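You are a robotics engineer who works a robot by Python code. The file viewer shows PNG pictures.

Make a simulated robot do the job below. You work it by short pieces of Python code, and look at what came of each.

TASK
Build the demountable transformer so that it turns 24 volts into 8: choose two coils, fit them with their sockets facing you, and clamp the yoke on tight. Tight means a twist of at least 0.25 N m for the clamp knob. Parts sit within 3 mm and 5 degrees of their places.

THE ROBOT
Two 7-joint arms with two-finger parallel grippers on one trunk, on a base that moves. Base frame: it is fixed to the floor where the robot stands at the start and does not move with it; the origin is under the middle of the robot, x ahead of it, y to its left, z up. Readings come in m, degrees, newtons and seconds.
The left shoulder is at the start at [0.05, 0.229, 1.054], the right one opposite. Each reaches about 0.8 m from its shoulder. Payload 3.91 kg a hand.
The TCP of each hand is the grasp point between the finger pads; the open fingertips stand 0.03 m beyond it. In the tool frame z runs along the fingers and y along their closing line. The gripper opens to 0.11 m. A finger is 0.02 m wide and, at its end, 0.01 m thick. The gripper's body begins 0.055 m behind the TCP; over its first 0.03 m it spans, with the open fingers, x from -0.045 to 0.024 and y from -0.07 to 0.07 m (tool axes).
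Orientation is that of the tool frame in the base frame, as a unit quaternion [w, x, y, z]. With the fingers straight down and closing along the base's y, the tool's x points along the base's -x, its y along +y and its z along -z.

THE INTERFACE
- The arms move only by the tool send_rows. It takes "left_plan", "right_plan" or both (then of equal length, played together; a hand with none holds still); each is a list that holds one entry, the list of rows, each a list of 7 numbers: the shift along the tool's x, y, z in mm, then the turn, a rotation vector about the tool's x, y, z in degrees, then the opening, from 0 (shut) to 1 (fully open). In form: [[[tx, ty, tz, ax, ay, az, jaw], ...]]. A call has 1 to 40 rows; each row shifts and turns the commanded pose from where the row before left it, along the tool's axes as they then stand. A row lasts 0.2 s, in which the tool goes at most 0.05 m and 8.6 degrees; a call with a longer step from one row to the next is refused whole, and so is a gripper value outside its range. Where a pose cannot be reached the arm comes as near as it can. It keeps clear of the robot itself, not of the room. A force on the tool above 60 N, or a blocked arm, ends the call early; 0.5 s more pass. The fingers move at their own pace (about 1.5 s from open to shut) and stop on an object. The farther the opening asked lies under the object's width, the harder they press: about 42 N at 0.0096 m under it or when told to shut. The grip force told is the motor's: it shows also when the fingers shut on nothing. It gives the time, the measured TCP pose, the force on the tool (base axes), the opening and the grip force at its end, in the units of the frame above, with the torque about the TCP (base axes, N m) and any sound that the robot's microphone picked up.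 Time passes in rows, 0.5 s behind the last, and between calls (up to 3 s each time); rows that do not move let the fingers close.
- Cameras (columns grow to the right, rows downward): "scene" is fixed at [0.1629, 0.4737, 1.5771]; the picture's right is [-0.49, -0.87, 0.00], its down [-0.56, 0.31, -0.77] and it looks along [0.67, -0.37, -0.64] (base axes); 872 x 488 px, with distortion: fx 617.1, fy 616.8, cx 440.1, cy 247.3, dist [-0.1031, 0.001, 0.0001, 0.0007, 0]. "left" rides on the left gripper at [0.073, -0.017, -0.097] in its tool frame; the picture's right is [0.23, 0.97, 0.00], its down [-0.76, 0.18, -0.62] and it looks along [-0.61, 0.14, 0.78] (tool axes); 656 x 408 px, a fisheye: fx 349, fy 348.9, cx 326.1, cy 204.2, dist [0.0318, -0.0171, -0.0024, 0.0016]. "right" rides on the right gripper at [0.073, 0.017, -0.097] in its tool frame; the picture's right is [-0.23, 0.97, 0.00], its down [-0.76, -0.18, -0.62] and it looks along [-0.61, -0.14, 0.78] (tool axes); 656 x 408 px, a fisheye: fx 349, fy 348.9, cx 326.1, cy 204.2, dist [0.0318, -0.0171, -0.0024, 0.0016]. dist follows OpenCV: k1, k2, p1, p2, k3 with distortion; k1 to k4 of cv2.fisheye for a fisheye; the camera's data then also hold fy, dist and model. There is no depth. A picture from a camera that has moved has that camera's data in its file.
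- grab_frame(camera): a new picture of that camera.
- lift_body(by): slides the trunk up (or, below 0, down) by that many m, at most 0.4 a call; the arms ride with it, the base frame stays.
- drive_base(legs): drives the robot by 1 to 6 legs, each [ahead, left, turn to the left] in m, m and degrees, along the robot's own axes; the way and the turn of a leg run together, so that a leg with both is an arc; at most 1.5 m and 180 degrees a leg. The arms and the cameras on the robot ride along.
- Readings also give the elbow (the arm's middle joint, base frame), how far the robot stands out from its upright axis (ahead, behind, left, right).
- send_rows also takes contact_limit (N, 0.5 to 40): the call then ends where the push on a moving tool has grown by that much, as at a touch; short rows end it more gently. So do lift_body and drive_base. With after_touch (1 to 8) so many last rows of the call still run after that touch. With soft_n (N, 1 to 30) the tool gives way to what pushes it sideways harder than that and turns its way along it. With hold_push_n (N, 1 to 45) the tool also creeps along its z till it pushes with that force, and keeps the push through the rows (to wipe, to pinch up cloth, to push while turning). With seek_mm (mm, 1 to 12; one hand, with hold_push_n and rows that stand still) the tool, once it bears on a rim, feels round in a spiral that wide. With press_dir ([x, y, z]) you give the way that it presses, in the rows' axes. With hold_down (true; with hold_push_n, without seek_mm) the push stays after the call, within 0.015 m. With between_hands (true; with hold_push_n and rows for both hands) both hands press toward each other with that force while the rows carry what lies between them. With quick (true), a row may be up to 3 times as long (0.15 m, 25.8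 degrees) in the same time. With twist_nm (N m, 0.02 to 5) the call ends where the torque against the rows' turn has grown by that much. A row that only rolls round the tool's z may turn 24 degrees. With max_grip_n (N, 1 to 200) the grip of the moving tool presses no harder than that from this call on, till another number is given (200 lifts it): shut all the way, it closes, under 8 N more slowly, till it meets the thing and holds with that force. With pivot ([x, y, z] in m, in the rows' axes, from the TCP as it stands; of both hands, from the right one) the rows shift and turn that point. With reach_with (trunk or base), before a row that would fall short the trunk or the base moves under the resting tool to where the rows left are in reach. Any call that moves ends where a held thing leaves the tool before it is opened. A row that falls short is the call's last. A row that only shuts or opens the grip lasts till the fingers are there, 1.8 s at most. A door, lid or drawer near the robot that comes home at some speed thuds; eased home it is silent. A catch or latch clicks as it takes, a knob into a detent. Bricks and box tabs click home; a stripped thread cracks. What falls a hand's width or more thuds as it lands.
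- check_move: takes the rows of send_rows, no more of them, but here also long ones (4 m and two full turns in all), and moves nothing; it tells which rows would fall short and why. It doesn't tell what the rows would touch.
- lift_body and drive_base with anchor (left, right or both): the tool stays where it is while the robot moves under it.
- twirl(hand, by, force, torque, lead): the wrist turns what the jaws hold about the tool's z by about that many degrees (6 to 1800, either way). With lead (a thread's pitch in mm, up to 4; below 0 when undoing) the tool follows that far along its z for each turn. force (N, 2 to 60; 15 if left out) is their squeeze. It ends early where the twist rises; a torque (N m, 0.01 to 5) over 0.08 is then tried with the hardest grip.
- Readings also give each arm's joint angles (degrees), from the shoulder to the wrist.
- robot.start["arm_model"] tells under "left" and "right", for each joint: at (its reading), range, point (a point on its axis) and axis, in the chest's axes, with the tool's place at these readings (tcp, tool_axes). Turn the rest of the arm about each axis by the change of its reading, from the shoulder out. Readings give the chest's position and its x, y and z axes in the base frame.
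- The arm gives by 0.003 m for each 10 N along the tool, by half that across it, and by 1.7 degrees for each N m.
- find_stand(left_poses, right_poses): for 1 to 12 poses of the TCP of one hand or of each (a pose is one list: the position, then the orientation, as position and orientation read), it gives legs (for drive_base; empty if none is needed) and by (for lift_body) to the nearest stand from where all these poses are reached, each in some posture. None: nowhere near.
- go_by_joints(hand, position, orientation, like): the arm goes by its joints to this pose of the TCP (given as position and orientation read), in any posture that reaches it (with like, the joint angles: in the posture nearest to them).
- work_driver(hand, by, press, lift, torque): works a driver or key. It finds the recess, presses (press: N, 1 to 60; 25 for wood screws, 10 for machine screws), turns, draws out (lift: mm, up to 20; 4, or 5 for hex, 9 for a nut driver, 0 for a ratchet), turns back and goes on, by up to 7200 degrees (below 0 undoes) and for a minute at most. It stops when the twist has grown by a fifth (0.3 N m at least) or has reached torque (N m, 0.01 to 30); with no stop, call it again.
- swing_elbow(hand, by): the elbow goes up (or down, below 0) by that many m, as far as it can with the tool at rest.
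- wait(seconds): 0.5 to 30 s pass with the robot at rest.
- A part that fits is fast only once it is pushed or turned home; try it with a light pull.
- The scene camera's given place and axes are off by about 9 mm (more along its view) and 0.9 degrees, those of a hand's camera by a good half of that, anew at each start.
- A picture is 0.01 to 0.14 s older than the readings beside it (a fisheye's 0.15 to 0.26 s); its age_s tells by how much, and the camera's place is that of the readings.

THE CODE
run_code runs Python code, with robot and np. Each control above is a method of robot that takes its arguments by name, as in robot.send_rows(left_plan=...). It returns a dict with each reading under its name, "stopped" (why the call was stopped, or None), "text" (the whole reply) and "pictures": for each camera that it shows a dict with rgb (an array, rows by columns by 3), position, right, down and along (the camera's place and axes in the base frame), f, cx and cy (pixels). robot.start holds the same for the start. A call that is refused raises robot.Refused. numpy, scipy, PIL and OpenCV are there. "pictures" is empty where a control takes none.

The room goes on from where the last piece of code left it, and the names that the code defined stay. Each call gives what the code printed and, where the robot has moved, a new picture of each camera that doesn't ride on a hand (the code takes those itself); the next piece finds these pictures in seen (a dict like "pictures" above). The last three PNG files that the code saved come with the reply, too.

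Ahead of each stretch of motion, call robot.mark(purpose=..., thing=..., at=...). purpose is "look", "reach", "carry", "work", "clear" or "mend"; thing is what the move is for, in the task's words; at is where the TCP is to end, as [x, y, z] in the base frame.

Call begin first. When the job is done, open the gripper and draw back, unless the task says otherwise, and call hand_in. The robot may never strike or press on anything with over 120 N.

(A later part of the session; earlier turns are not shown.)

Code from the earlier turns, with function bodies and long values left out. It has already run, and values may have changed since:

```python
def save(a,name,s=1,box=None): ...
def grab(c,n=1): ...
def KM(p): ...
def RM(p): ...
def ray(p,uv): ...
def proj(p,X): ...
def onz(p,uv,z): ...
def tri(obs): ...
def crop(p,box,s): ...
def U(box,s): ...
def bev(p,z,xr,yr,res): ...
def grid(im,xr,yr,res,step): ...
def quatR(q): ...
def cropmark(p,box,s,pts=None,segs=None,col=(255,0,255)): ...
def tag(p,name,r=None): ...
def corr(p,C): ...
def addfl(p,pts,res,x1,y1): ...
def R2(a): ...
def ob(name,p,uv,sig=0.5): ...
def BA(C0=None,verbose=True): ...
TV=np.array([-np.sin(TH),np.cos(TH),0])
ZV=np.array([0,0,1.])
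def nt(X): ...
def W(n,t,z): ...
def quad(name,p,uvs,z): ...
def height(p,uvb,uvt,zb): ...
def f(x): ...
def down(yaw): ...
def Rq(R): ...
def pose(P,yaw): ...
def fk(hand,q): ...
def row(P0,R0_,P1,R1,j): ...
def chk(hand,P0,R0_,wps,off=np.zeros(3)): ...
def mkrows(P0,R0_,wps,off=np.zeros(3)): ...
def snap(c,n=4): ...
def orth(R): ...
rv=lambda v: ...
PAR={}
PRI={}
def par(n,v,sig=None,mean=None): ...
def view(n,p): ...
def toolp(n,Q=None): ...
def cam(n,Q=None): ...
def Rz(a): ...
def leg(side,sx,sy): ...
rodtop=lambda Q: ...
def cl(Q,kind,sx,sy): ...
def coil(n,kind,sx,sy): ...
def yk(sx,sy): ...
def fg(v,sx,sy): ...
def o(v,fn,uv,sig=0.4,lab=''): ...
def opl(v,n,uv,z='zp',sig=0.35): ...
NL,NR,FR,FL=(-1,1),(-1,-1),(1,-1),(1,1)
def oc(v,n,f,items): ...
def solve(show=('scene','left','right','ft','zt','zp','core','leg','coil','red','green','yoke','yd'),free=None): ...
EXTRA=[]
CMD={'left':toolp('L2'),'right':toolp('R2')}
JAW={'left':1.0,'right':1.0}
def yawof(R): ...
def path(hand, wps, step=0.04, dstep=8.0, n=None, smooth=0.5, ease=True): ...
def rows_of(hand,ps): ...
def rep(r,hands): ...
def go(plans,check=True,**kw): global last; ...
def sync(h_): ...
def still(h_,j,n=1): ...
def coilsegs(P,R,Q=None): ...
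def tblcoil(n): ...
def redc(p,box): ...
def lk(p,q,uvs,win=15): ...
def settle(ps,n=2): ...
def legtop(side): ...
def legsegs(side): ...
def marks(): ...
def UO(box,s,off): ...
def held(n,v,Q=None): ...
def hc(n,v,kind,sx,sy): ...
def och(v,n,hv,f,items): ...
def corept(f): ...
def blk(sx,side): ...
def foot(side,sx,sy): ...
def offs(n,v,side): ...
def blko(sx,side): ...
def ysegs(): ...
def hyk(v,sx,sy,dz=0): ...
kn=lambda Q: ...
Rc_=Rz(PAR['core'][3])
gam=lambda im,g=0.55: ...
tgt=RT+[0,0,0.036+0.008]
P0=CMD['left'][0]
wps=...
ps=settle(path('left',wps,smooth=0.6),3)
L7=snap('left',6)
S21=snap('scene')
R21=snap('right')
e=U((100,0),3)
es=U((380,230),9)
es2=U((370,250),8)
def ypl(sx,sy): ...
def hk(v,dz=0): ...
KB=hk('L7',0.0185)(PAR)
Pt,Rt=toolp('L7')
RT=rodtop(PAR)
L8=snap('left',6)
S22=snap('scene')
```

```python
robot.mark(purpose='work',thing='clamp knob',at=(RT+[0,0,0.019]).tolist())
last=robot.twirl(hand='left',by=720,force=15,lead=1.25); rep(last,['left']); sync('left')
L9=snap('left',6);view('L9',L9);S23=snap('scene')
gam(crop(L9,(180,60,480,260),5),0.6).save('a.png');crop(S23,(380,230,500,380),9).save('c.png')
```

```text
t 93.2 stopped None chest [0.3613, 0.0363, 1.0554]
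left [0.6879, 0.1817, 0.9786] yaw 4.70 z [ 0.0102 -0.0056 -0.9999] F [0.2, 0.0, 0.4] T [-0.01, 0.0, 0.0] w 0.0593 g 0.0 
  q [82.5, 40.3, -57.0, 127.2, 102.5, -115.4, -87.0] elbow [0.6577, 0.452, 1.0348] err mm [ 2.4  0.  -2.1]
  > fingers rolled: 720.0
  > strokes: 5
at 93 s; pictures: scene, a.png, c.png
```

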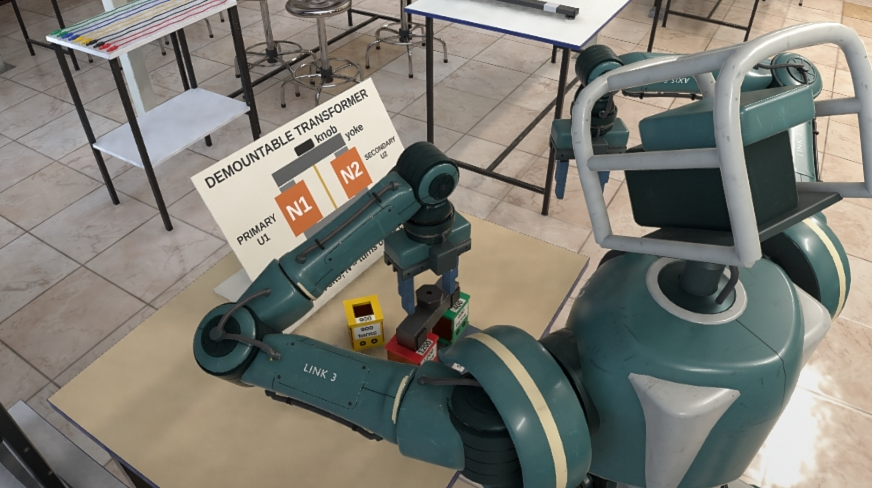

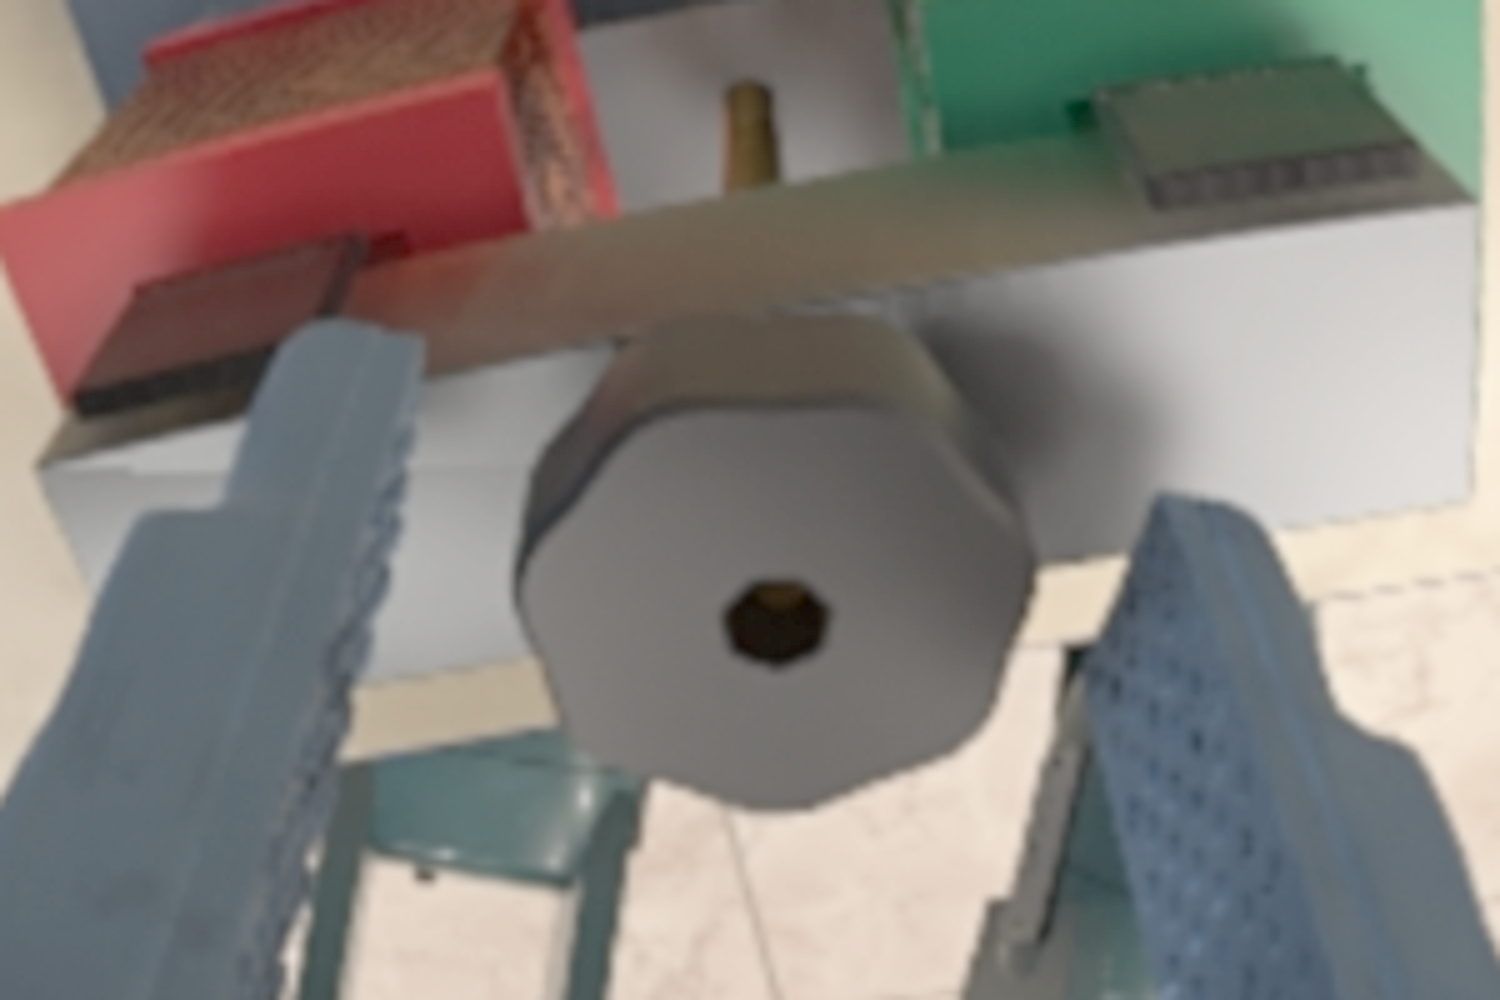

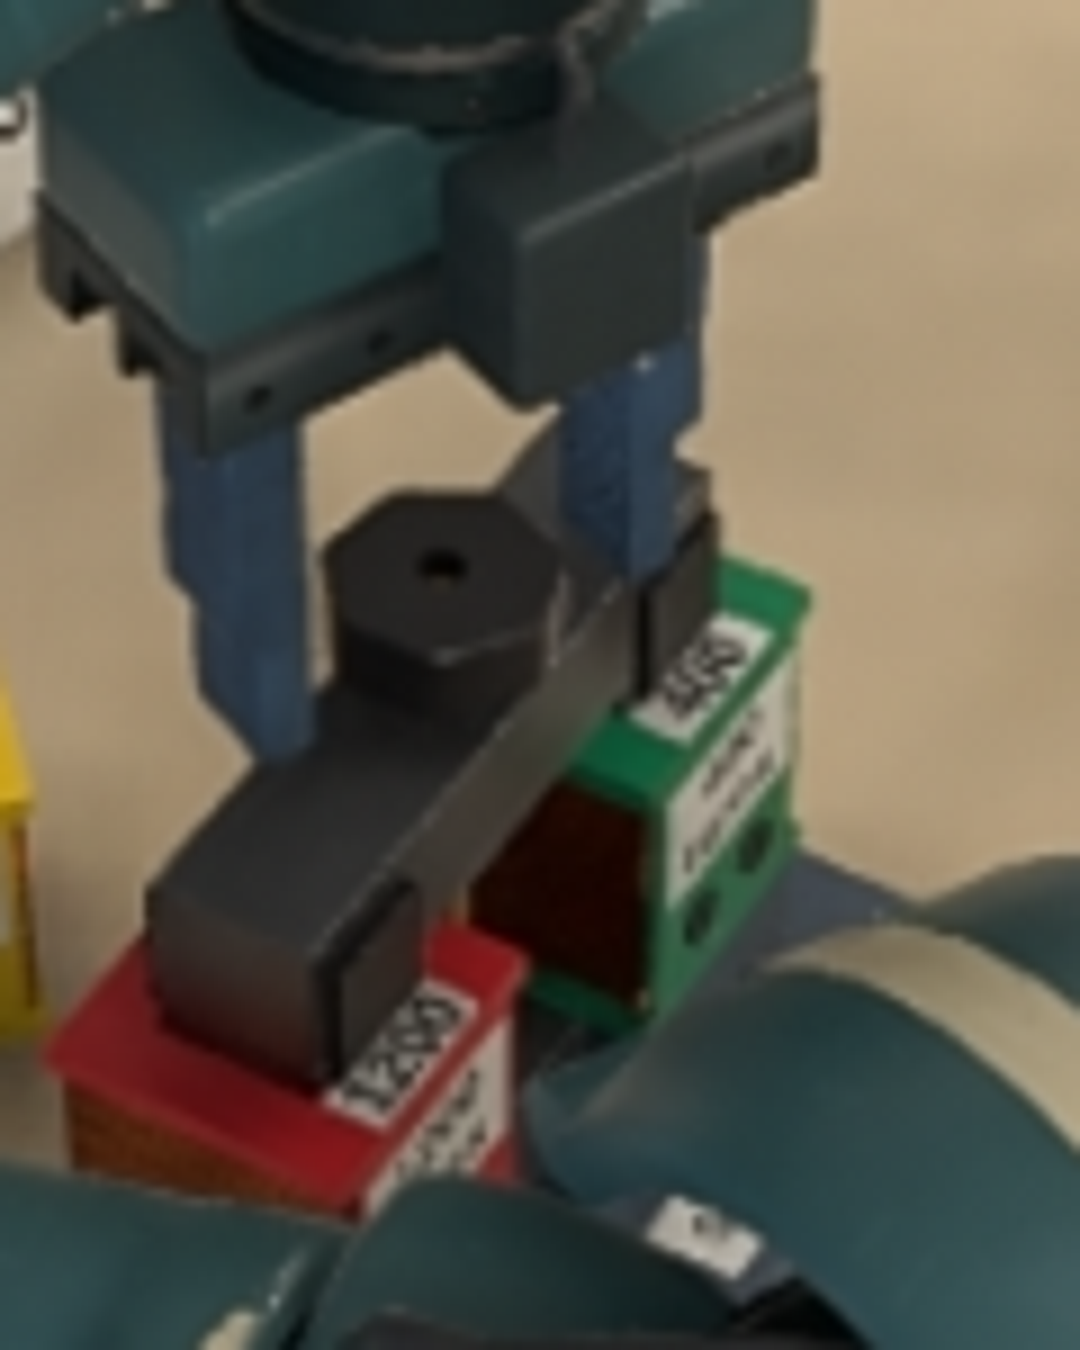

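```python
e=U((180,60),5)
PRI['vL9']=(np.zeros(6),np.array([.001]*3+[.002]*3))
for cn,l_ in [(FL,(36,468)),(FR,(1476,202)),(NR,(1471,497))]: o('L9',ypl(*cn),e(*l_),0.6,'yp')
solve(show=('vL9',),free=['vL9'])
Pt,Rt=toolp('L9'); print(Pt,Rt[:,2],'grip centre - rod',(Pt+Rt[:,2]*0.023-RT)*1000)
def knobz(v,uv):
    hs=np.linspace(-.01,.03,801); er=np.linalg.norm(proj(cam(v),RT+hs[:,None]*ZV)-uv,axis=1); return RT[2]+hs[er.argmin()]-(PAR['core'][2]+PAR['yp'][2]),er.min()
print('knob top over yoke',knobz('L9',e(777,622)),knobz('S0',es(441,566)),knobz('S0',es(441,554)))
```

```text
chi2 397.7653211803404 dof 886
vL9 [-0.0003  0.0008 -0.0008 -0.0003 -0.0001 -0.001 ] sd(1e-3) [0.22 0.23 0.35 1.93 1.98 1.74]
  out S0 hredt [418. 318.] [-1.2  0.9]
  out R2 f2 [230. 171.] [ 2.1 -0.3]
  out L1 redb [143.  40.] [ 1.6 -1. ]
  out R8 hredh [297. 144.] [-1.4  0.8]
[0.6875 0.1822 0.9778] [ 0.0099 -0.0057 -0.9999] grip centre - rod [1.0237 0.4287 0.1286]
knob top over yoke (np.float64(0.022666050745614896), np.float64(0.45931844512052933)) (np.float64(0.023416050745614814), np.float64(0.3347780939778358)) (np.float64(0.02611605074561485), np.float64(0.3194140917009693))
at 93 s; pictures: none, as the robot has not moved
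```

```python
JAW['left']=0.54
CMD['left']=(Pt,Rt); y0=yawof(Rt)
Pn=np.array([RT[0],RT[1],Pt[2]-0.0003])
ps=[(Pn,down(y0+7),0.54)]+[(Pn,down(y0+7+(185-y0-7)*i/8),0.54) for i in range(1,9)]
go({'left':ps})
print((np.array(last['left_position'])+quatR(last['left_orientation'])[:,2]*0.023-RT)*1000)
L10=snap('left',3);view('L10',L10)
gam(crop(L10,(180,60,480,260),5),0.6).save('a.png')
```

```text
t 95.7 stopped None chest [0.3613, 0.0363, 1.0553]
left [0.6869, 0.1821, 0.9785] yaw -174.61 z [-0.0021  0.0019 -1.    ] F [-0.1, -0.5, -0.8] T [0.0, -0.01, 0.04] w 0.0593 g 0.1 
  q [110.4, 46.4, -88.0, 126.7, 111.6, -95.0, 87.2] elbow [0.628, 0.4723, 1.1358] err mm [0.2 0.4 1. ]
  > left joints allow a turn about the tool's z of: [260.0, -90.0]
[0.1741 0.4618 0.8763]
at 96 s; pictures: scene, a.png
```

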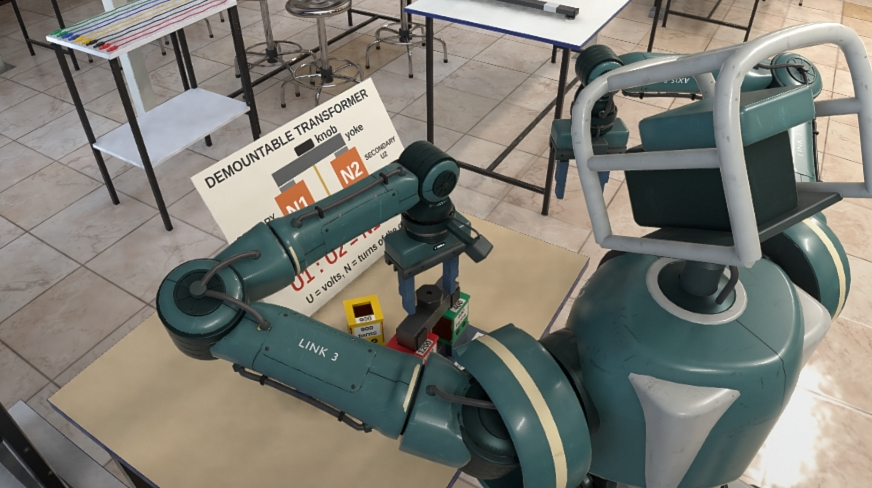

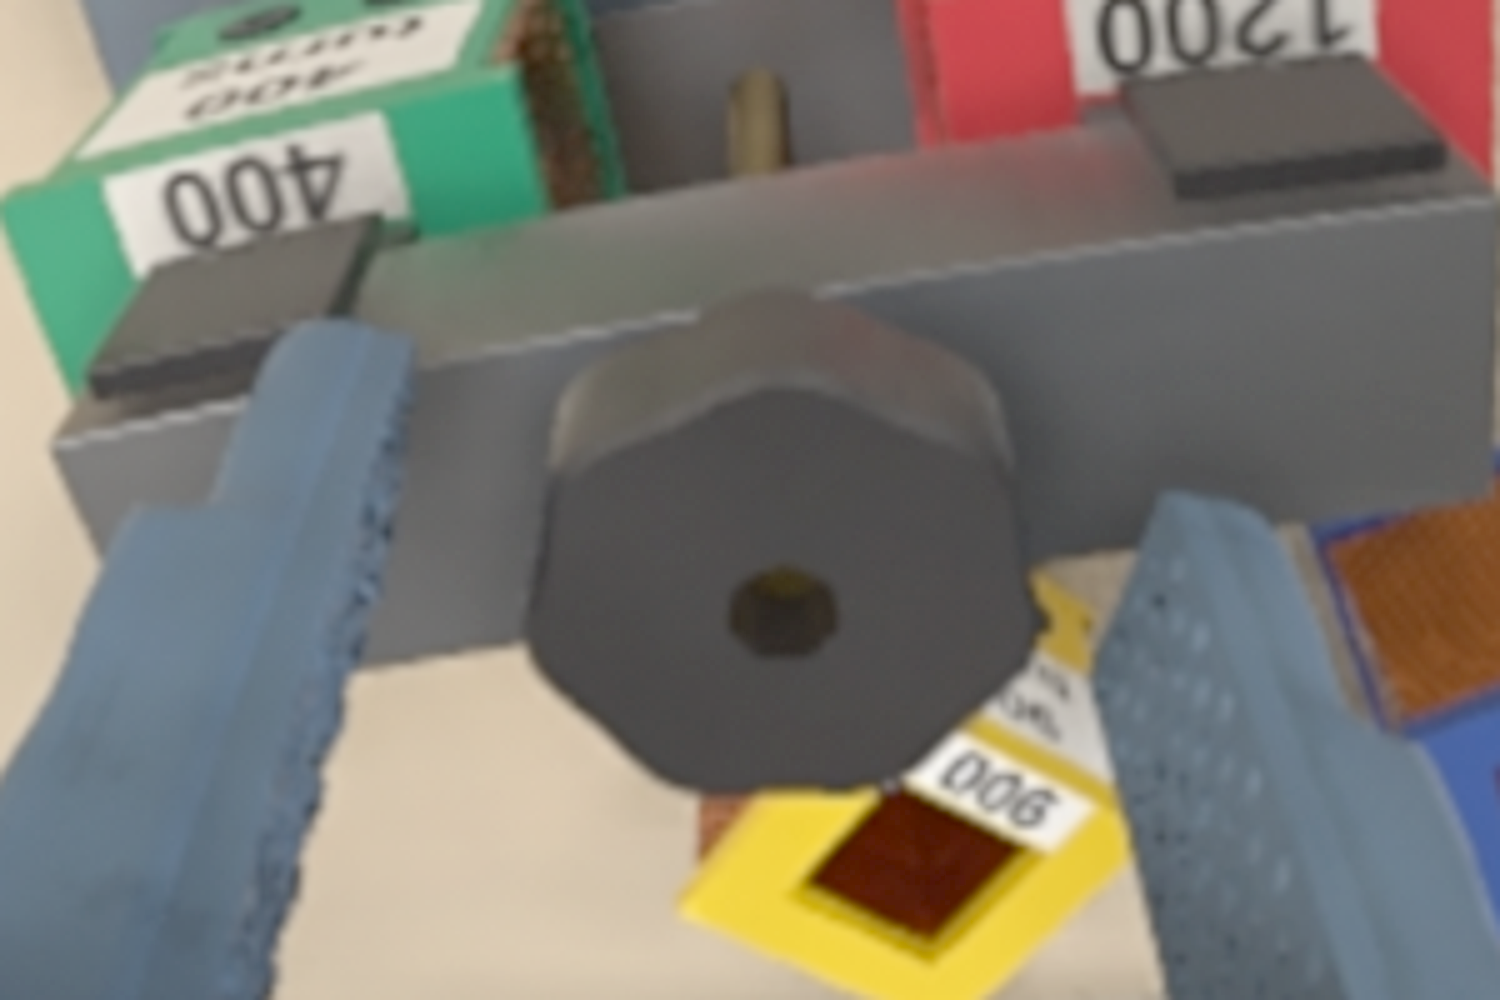

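```python
last=robot.twirl(hand='left',by=1800,force=15,lead=1.25,torque=0.4); rep(last,['left']); sync('left')
L11=snap('left',6);view('L11',L11);S24=snap('scene')
gam(crop(L11,(160,30,520,280),4),0.6).save('a.png');crop(S24,(380,230,500,380),9).save('c.png')
```

```text
t 130.8 stopped the twist at the wrist rose to the torque asked for chest [0.3613, 0.0363, 1.0553]
left [0.6863, 0.182, 0.9758] yaw 22.26 z [ 0.0039  0.0008 -1.    ] F [0.4, 0.8, -0.5] T [0.0, 0.02, -0.01] w 0.06 g 0.2 
  q [85.0, 41.4, -60.5, 127.3, 103.2, -113.1, -69.9] elbow [0.6556, 0.4562, 1.0464] err mm [-0.4  0.3 -1.7]
  > fingers rolled: 744.0
  > strokes: 6
  > stopped: the twist at the wrist rose to the torque asked for
at 131 s; pictures: scene, a.png, c.png
```

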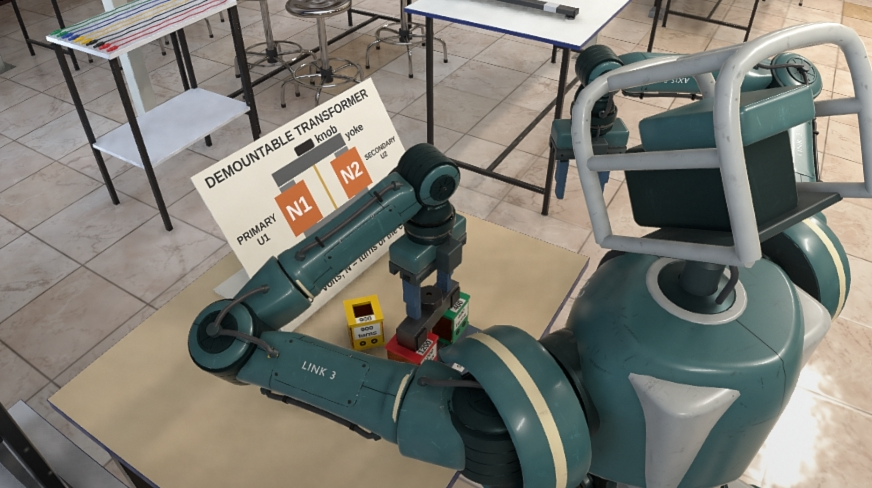

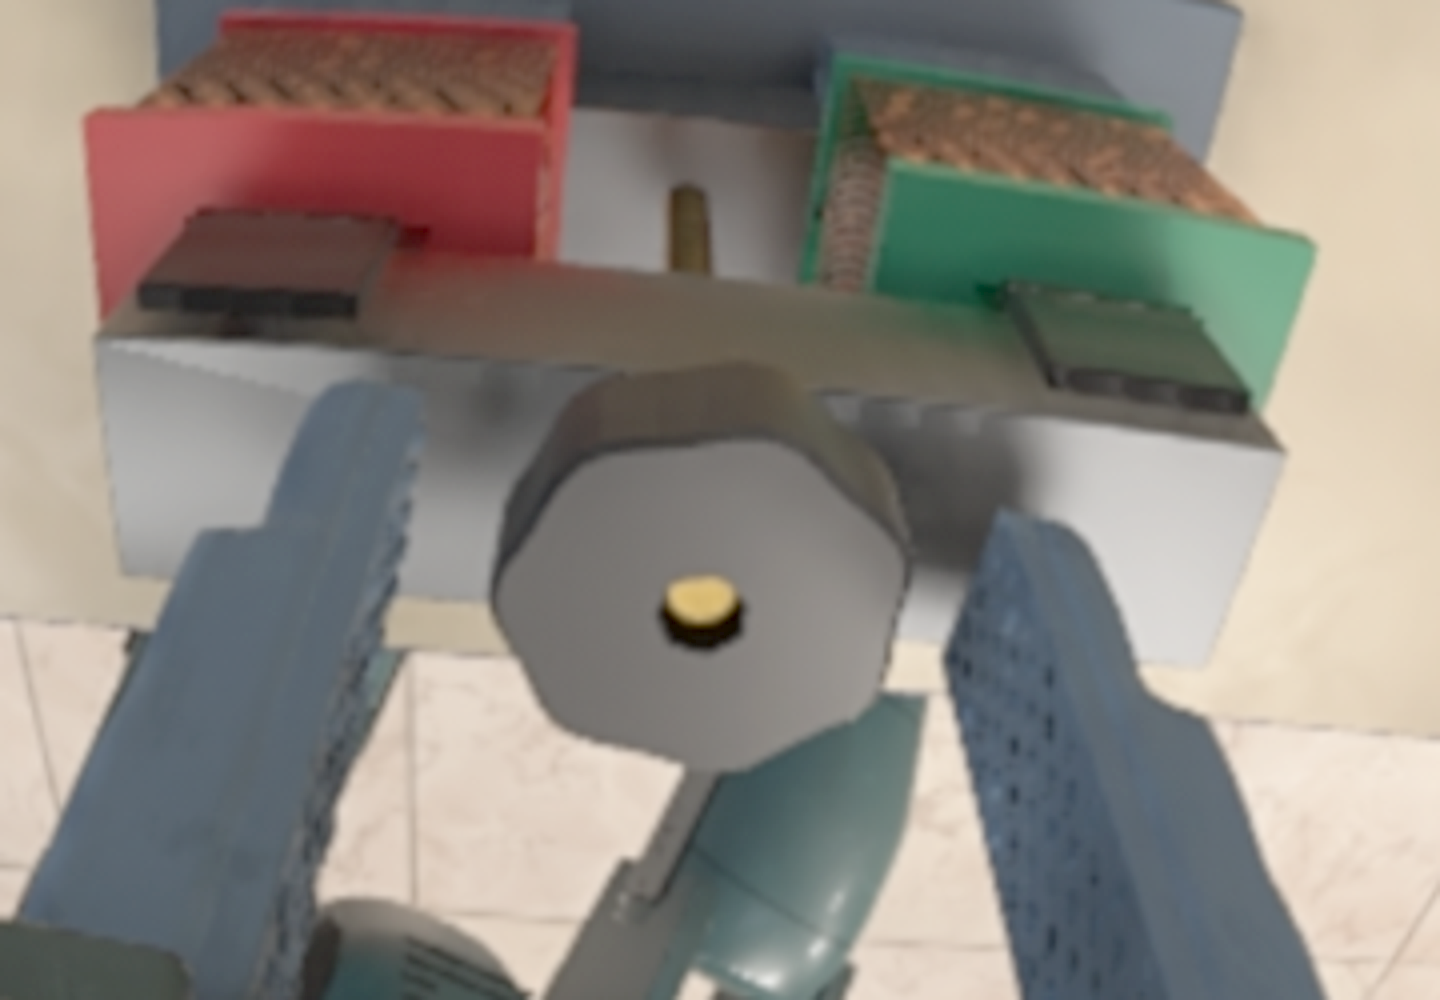

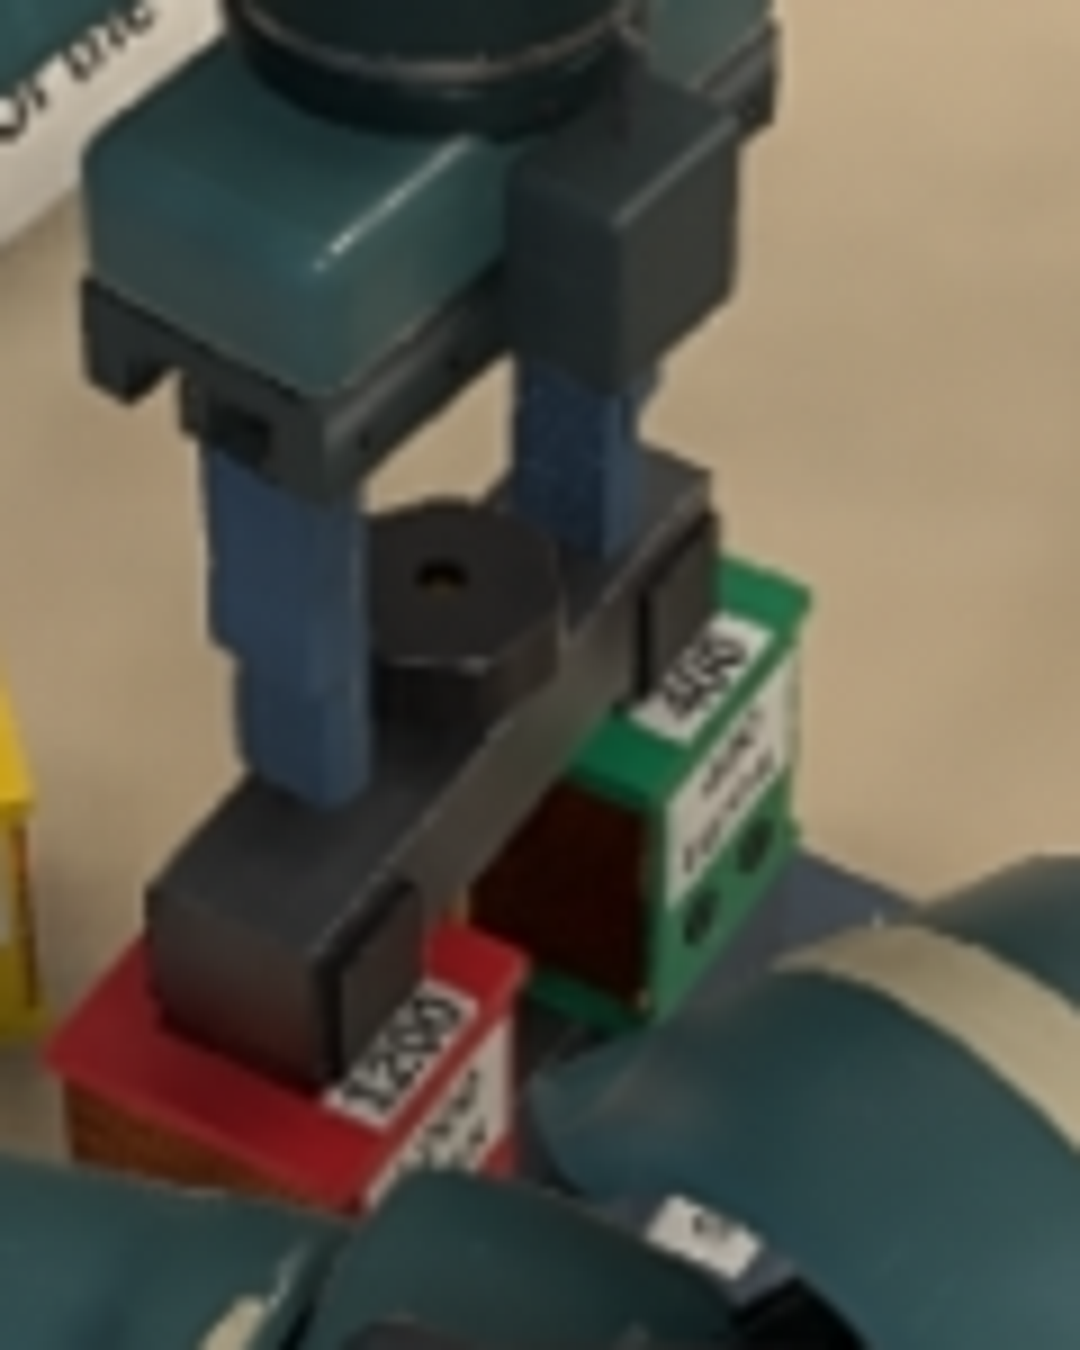

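```python
e=U((160,30),4); e9=U((180,60),5)
for v in ('vL11','vL8','vL10'): PRI[v]=(np.zeros(6),np.array([.0008]*3+[.002]*3))
for cn,l_ in [(FL,(96,341)),(FR,(1285,452)),(NR,(1206,665)),(NL,(120,574))]: o('L11',ypl(*cn),e(*l_),0.6,'yp')
for cn,l_ in [(NR,(58,436)),(NL,(1482,183)),(FR,(175,690)),(FL,(1478,478))]: o('L8',ypl(*cn),e9(*l_),0.6,'yp')
par('kz',[0.005,0.0075,0.010])
kz=lambda i: (lambda Q: rodtop(Q)+[0,0,Q['kz'][i]])
o('L11',kz(0),e(703,612),0.5,'kz');o('S0',kz(0),es(441,577),0.4,'kz')
o('L9',kz(1),e9(777,622),0.5,'kz');o('S0',kz(1),es(441,566),0.4,'kz')
o('L8',kz(2),e9(777,615),0.5,'kz');o('S0',kz(2),es(441,554),0.4,'kz');o('L8',hk('L8'),e9(777,615),0.4,'hk')
EXTRA[:]=[lambda Q:(hk('L8')(Q)-kz(2)(Q))/0.0004, lambda Q:(hk('L6')(Q)-Q['knob'])/[0.001,0.001,0.0003]]
solve(show=('zt','knob','hk','kz','yp','core'))
print('knob height',PAR['knob'][2]-PAR['zt'],'knob top over yoke',PAR['leg'][3]+PAR['kz']-PAR['yp'][2])
K0=kz(0)(PAR); Q_=onz(cam('L11'),[e(588,445),e(785,432),e(912,560),e(878,700),e(735,775),e(558,733),e(491,595)],K0[2]); d=Q_-K0
print(np.linalg.norm(d,axis=1),np.degrees(np.arctan2(d[:,1],d[:,0]))%(360/7),'expected',(23.2+72-1464)%(360/7))
```

```text
chi2 413.86718010631716 dof 633
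zt [0.8005] sd(1e-3) [0.72]
knob [0.9485 0.4765 0.8202] sd(1e-3) [0.65 0.53 0.84]
hk [-0.0005  0.0001  0.0166] sd(1e-3) [0.34 0.18 0.75]
kz [0.0046 0.0077 0.0099] sd(1e-3) [0.72 0.71 0.64]
yp [-0.0002  0.0006  0.0281  0.0045] sd(1e-3) [0.2  0.13 0.4  2.47]
core [0.6867 0.1817 0.9112 0.5038] sd(1e-3) [0.19 0.19 0.7  1.95]
  out S0 hredt [418. 318.] [-1.2  0.8]
  out R2 f2 [230. 171.] [ 2.2 -0.3]
  out L1 redb [143.  40.] [ 1.6 -1. ]
  out R8 hredh [297. 144.] [-1.4  0.8]
knob height [0.0197] knob top over yoke [0.0199 0.023  0.0252]
[0.0203 0.02   0.0199 0.0202 0.0205 0.0203 0.0197] [13.4785 15.4546 13.8562 16.9419 19.4011 16.5731 16.2429] expected 19.77142857142867
at 131 s; pictures: none, as the robot has not moved
```

```python
P0=CMD['left'][0]; y0=yawof(CMD['left'][1]); JAW['left']=0.55
end=np.array([0.68,0.37,1.04])
robot.mark(purpose='clear',thing='clamp knob',at=end.tolist())
go({'left':settle(path('left',[(P0+[0,0,0.045],y0,0.6),(end,y0+45,0.6)],smooth=0.4),2)})
S25=snap('scene',6);L12=snap('left')
crop(S25,(280,250,520,430),6).save('c.png');save(L12['rgb'],'a.png',2)
```

```text
t 133.0 stopped None chest [0.3599, 0.0361, 1.0544]
left [0.6805, 0.3698, 1.0396] yaw 67.25 z [ 0.0011 -0.0017 -1.    ] F [0.1, -0.3, 0.1] T [-0.02, -0.01, -0.01] w 0.0663 g 0.0 
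  q [114.8, 77.3, -80.7, 120.4, 113.4, -115.2, -63.5] elbow [0.4906, 0.5638, 1.0917] err mm [ 0.5 -0.2 -0.4]
  > left joints allow a turn about the tool's z of: [100.0, -230.0]
at 133 s; pictures: scene, c.png, a.png
```

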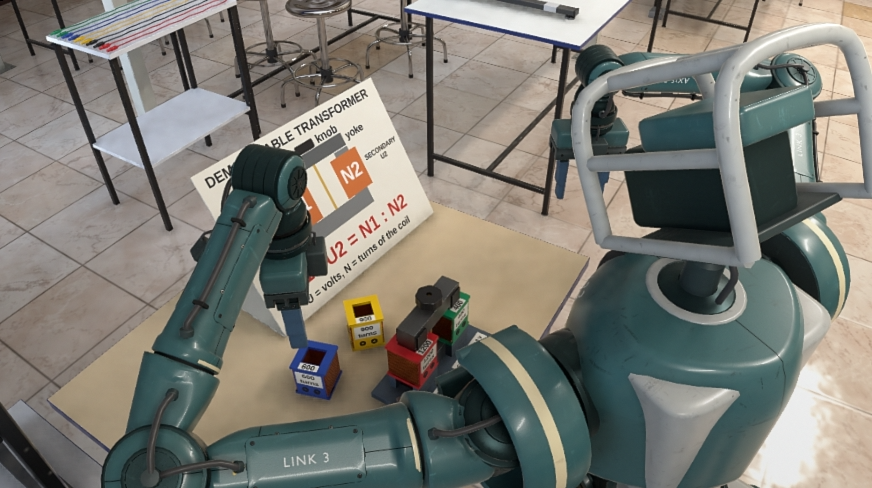

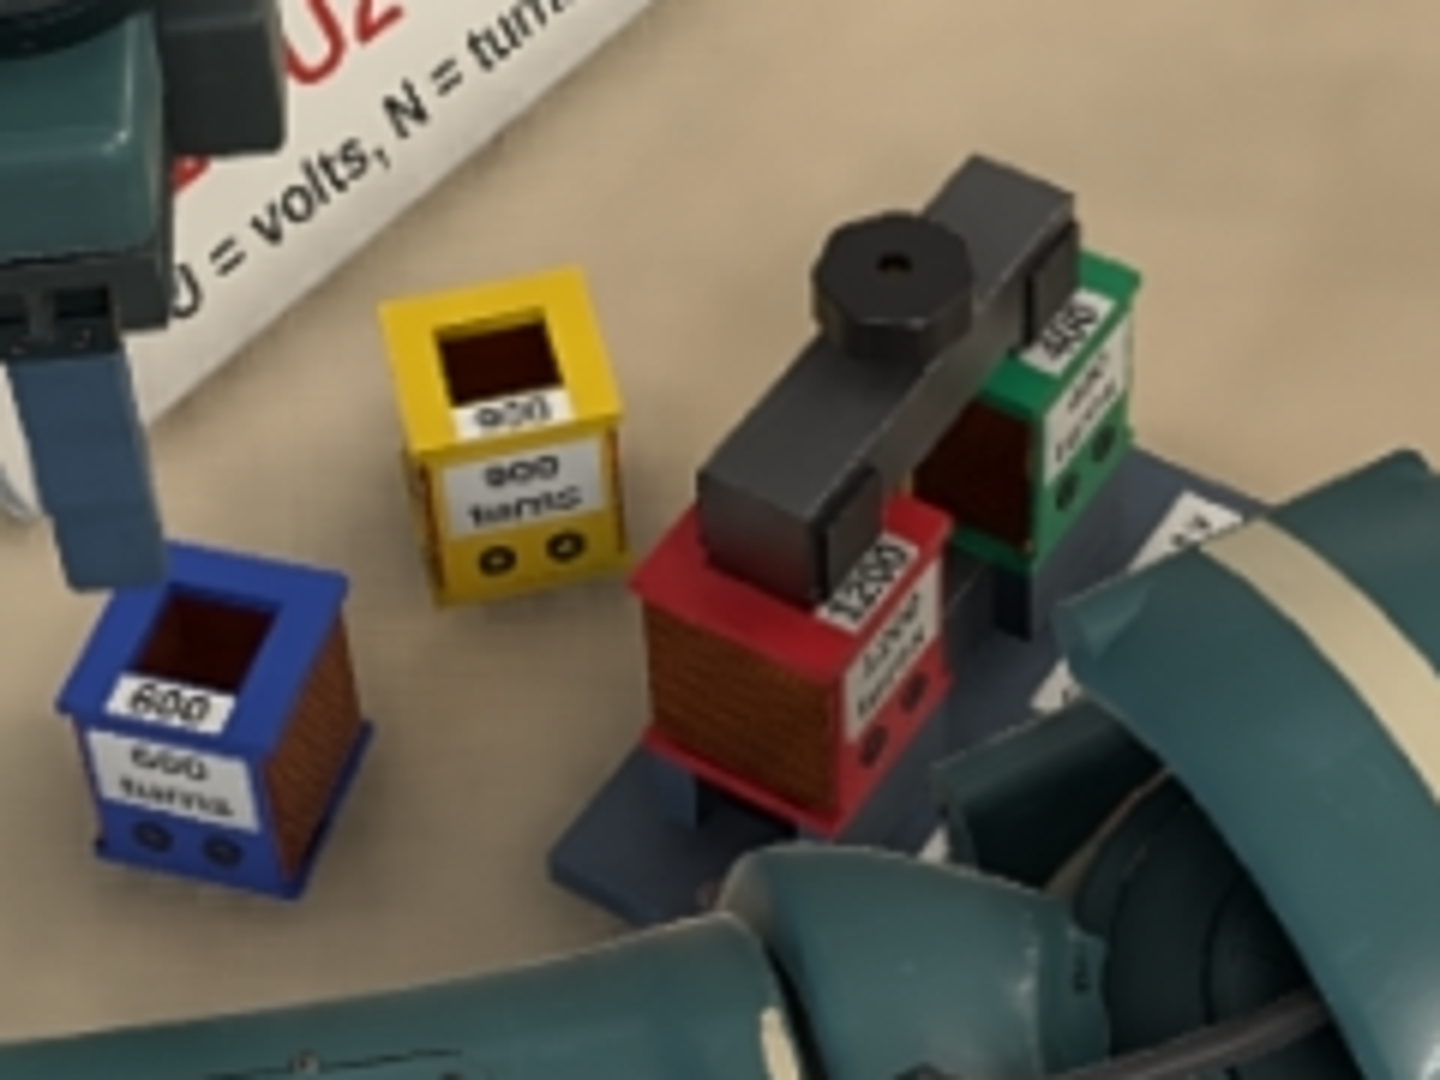

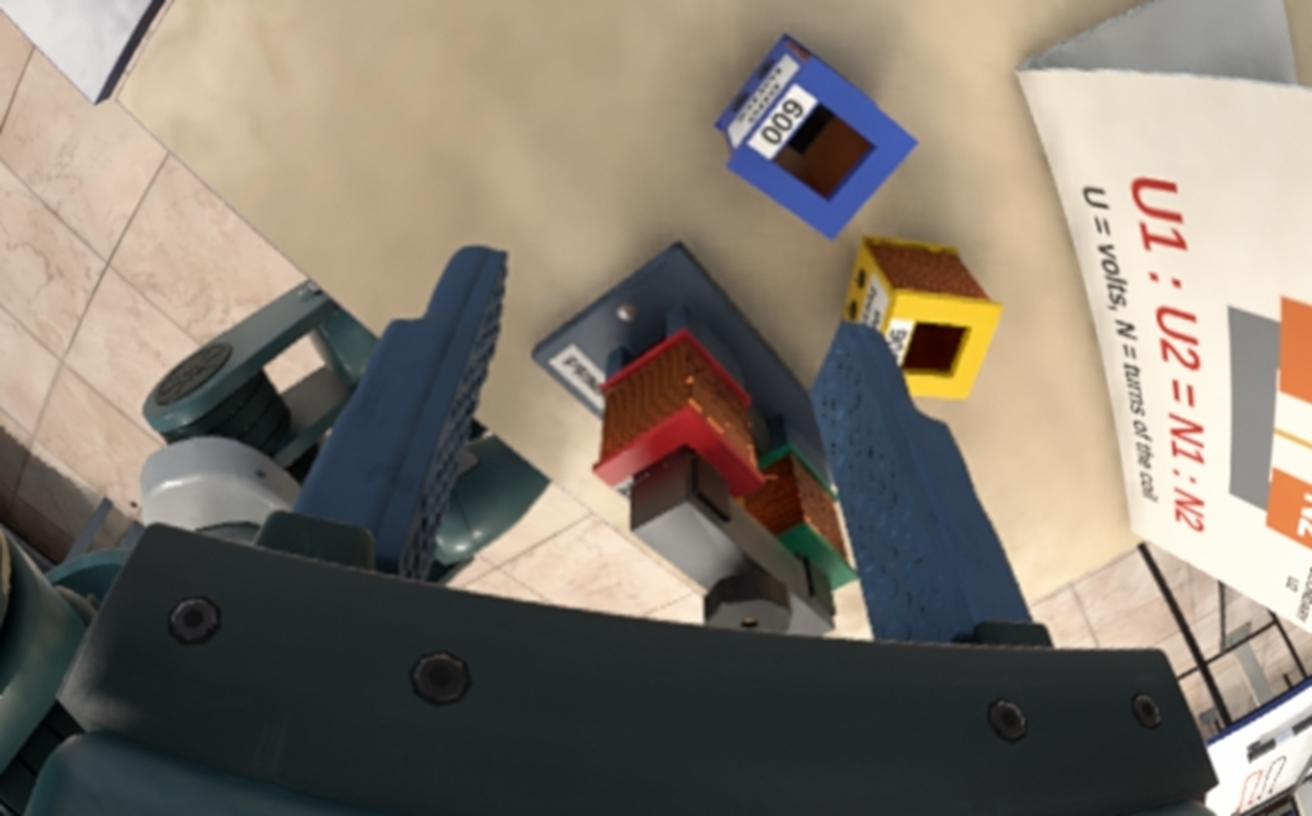

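Request:
hand_in()

```text
Handed in.
```

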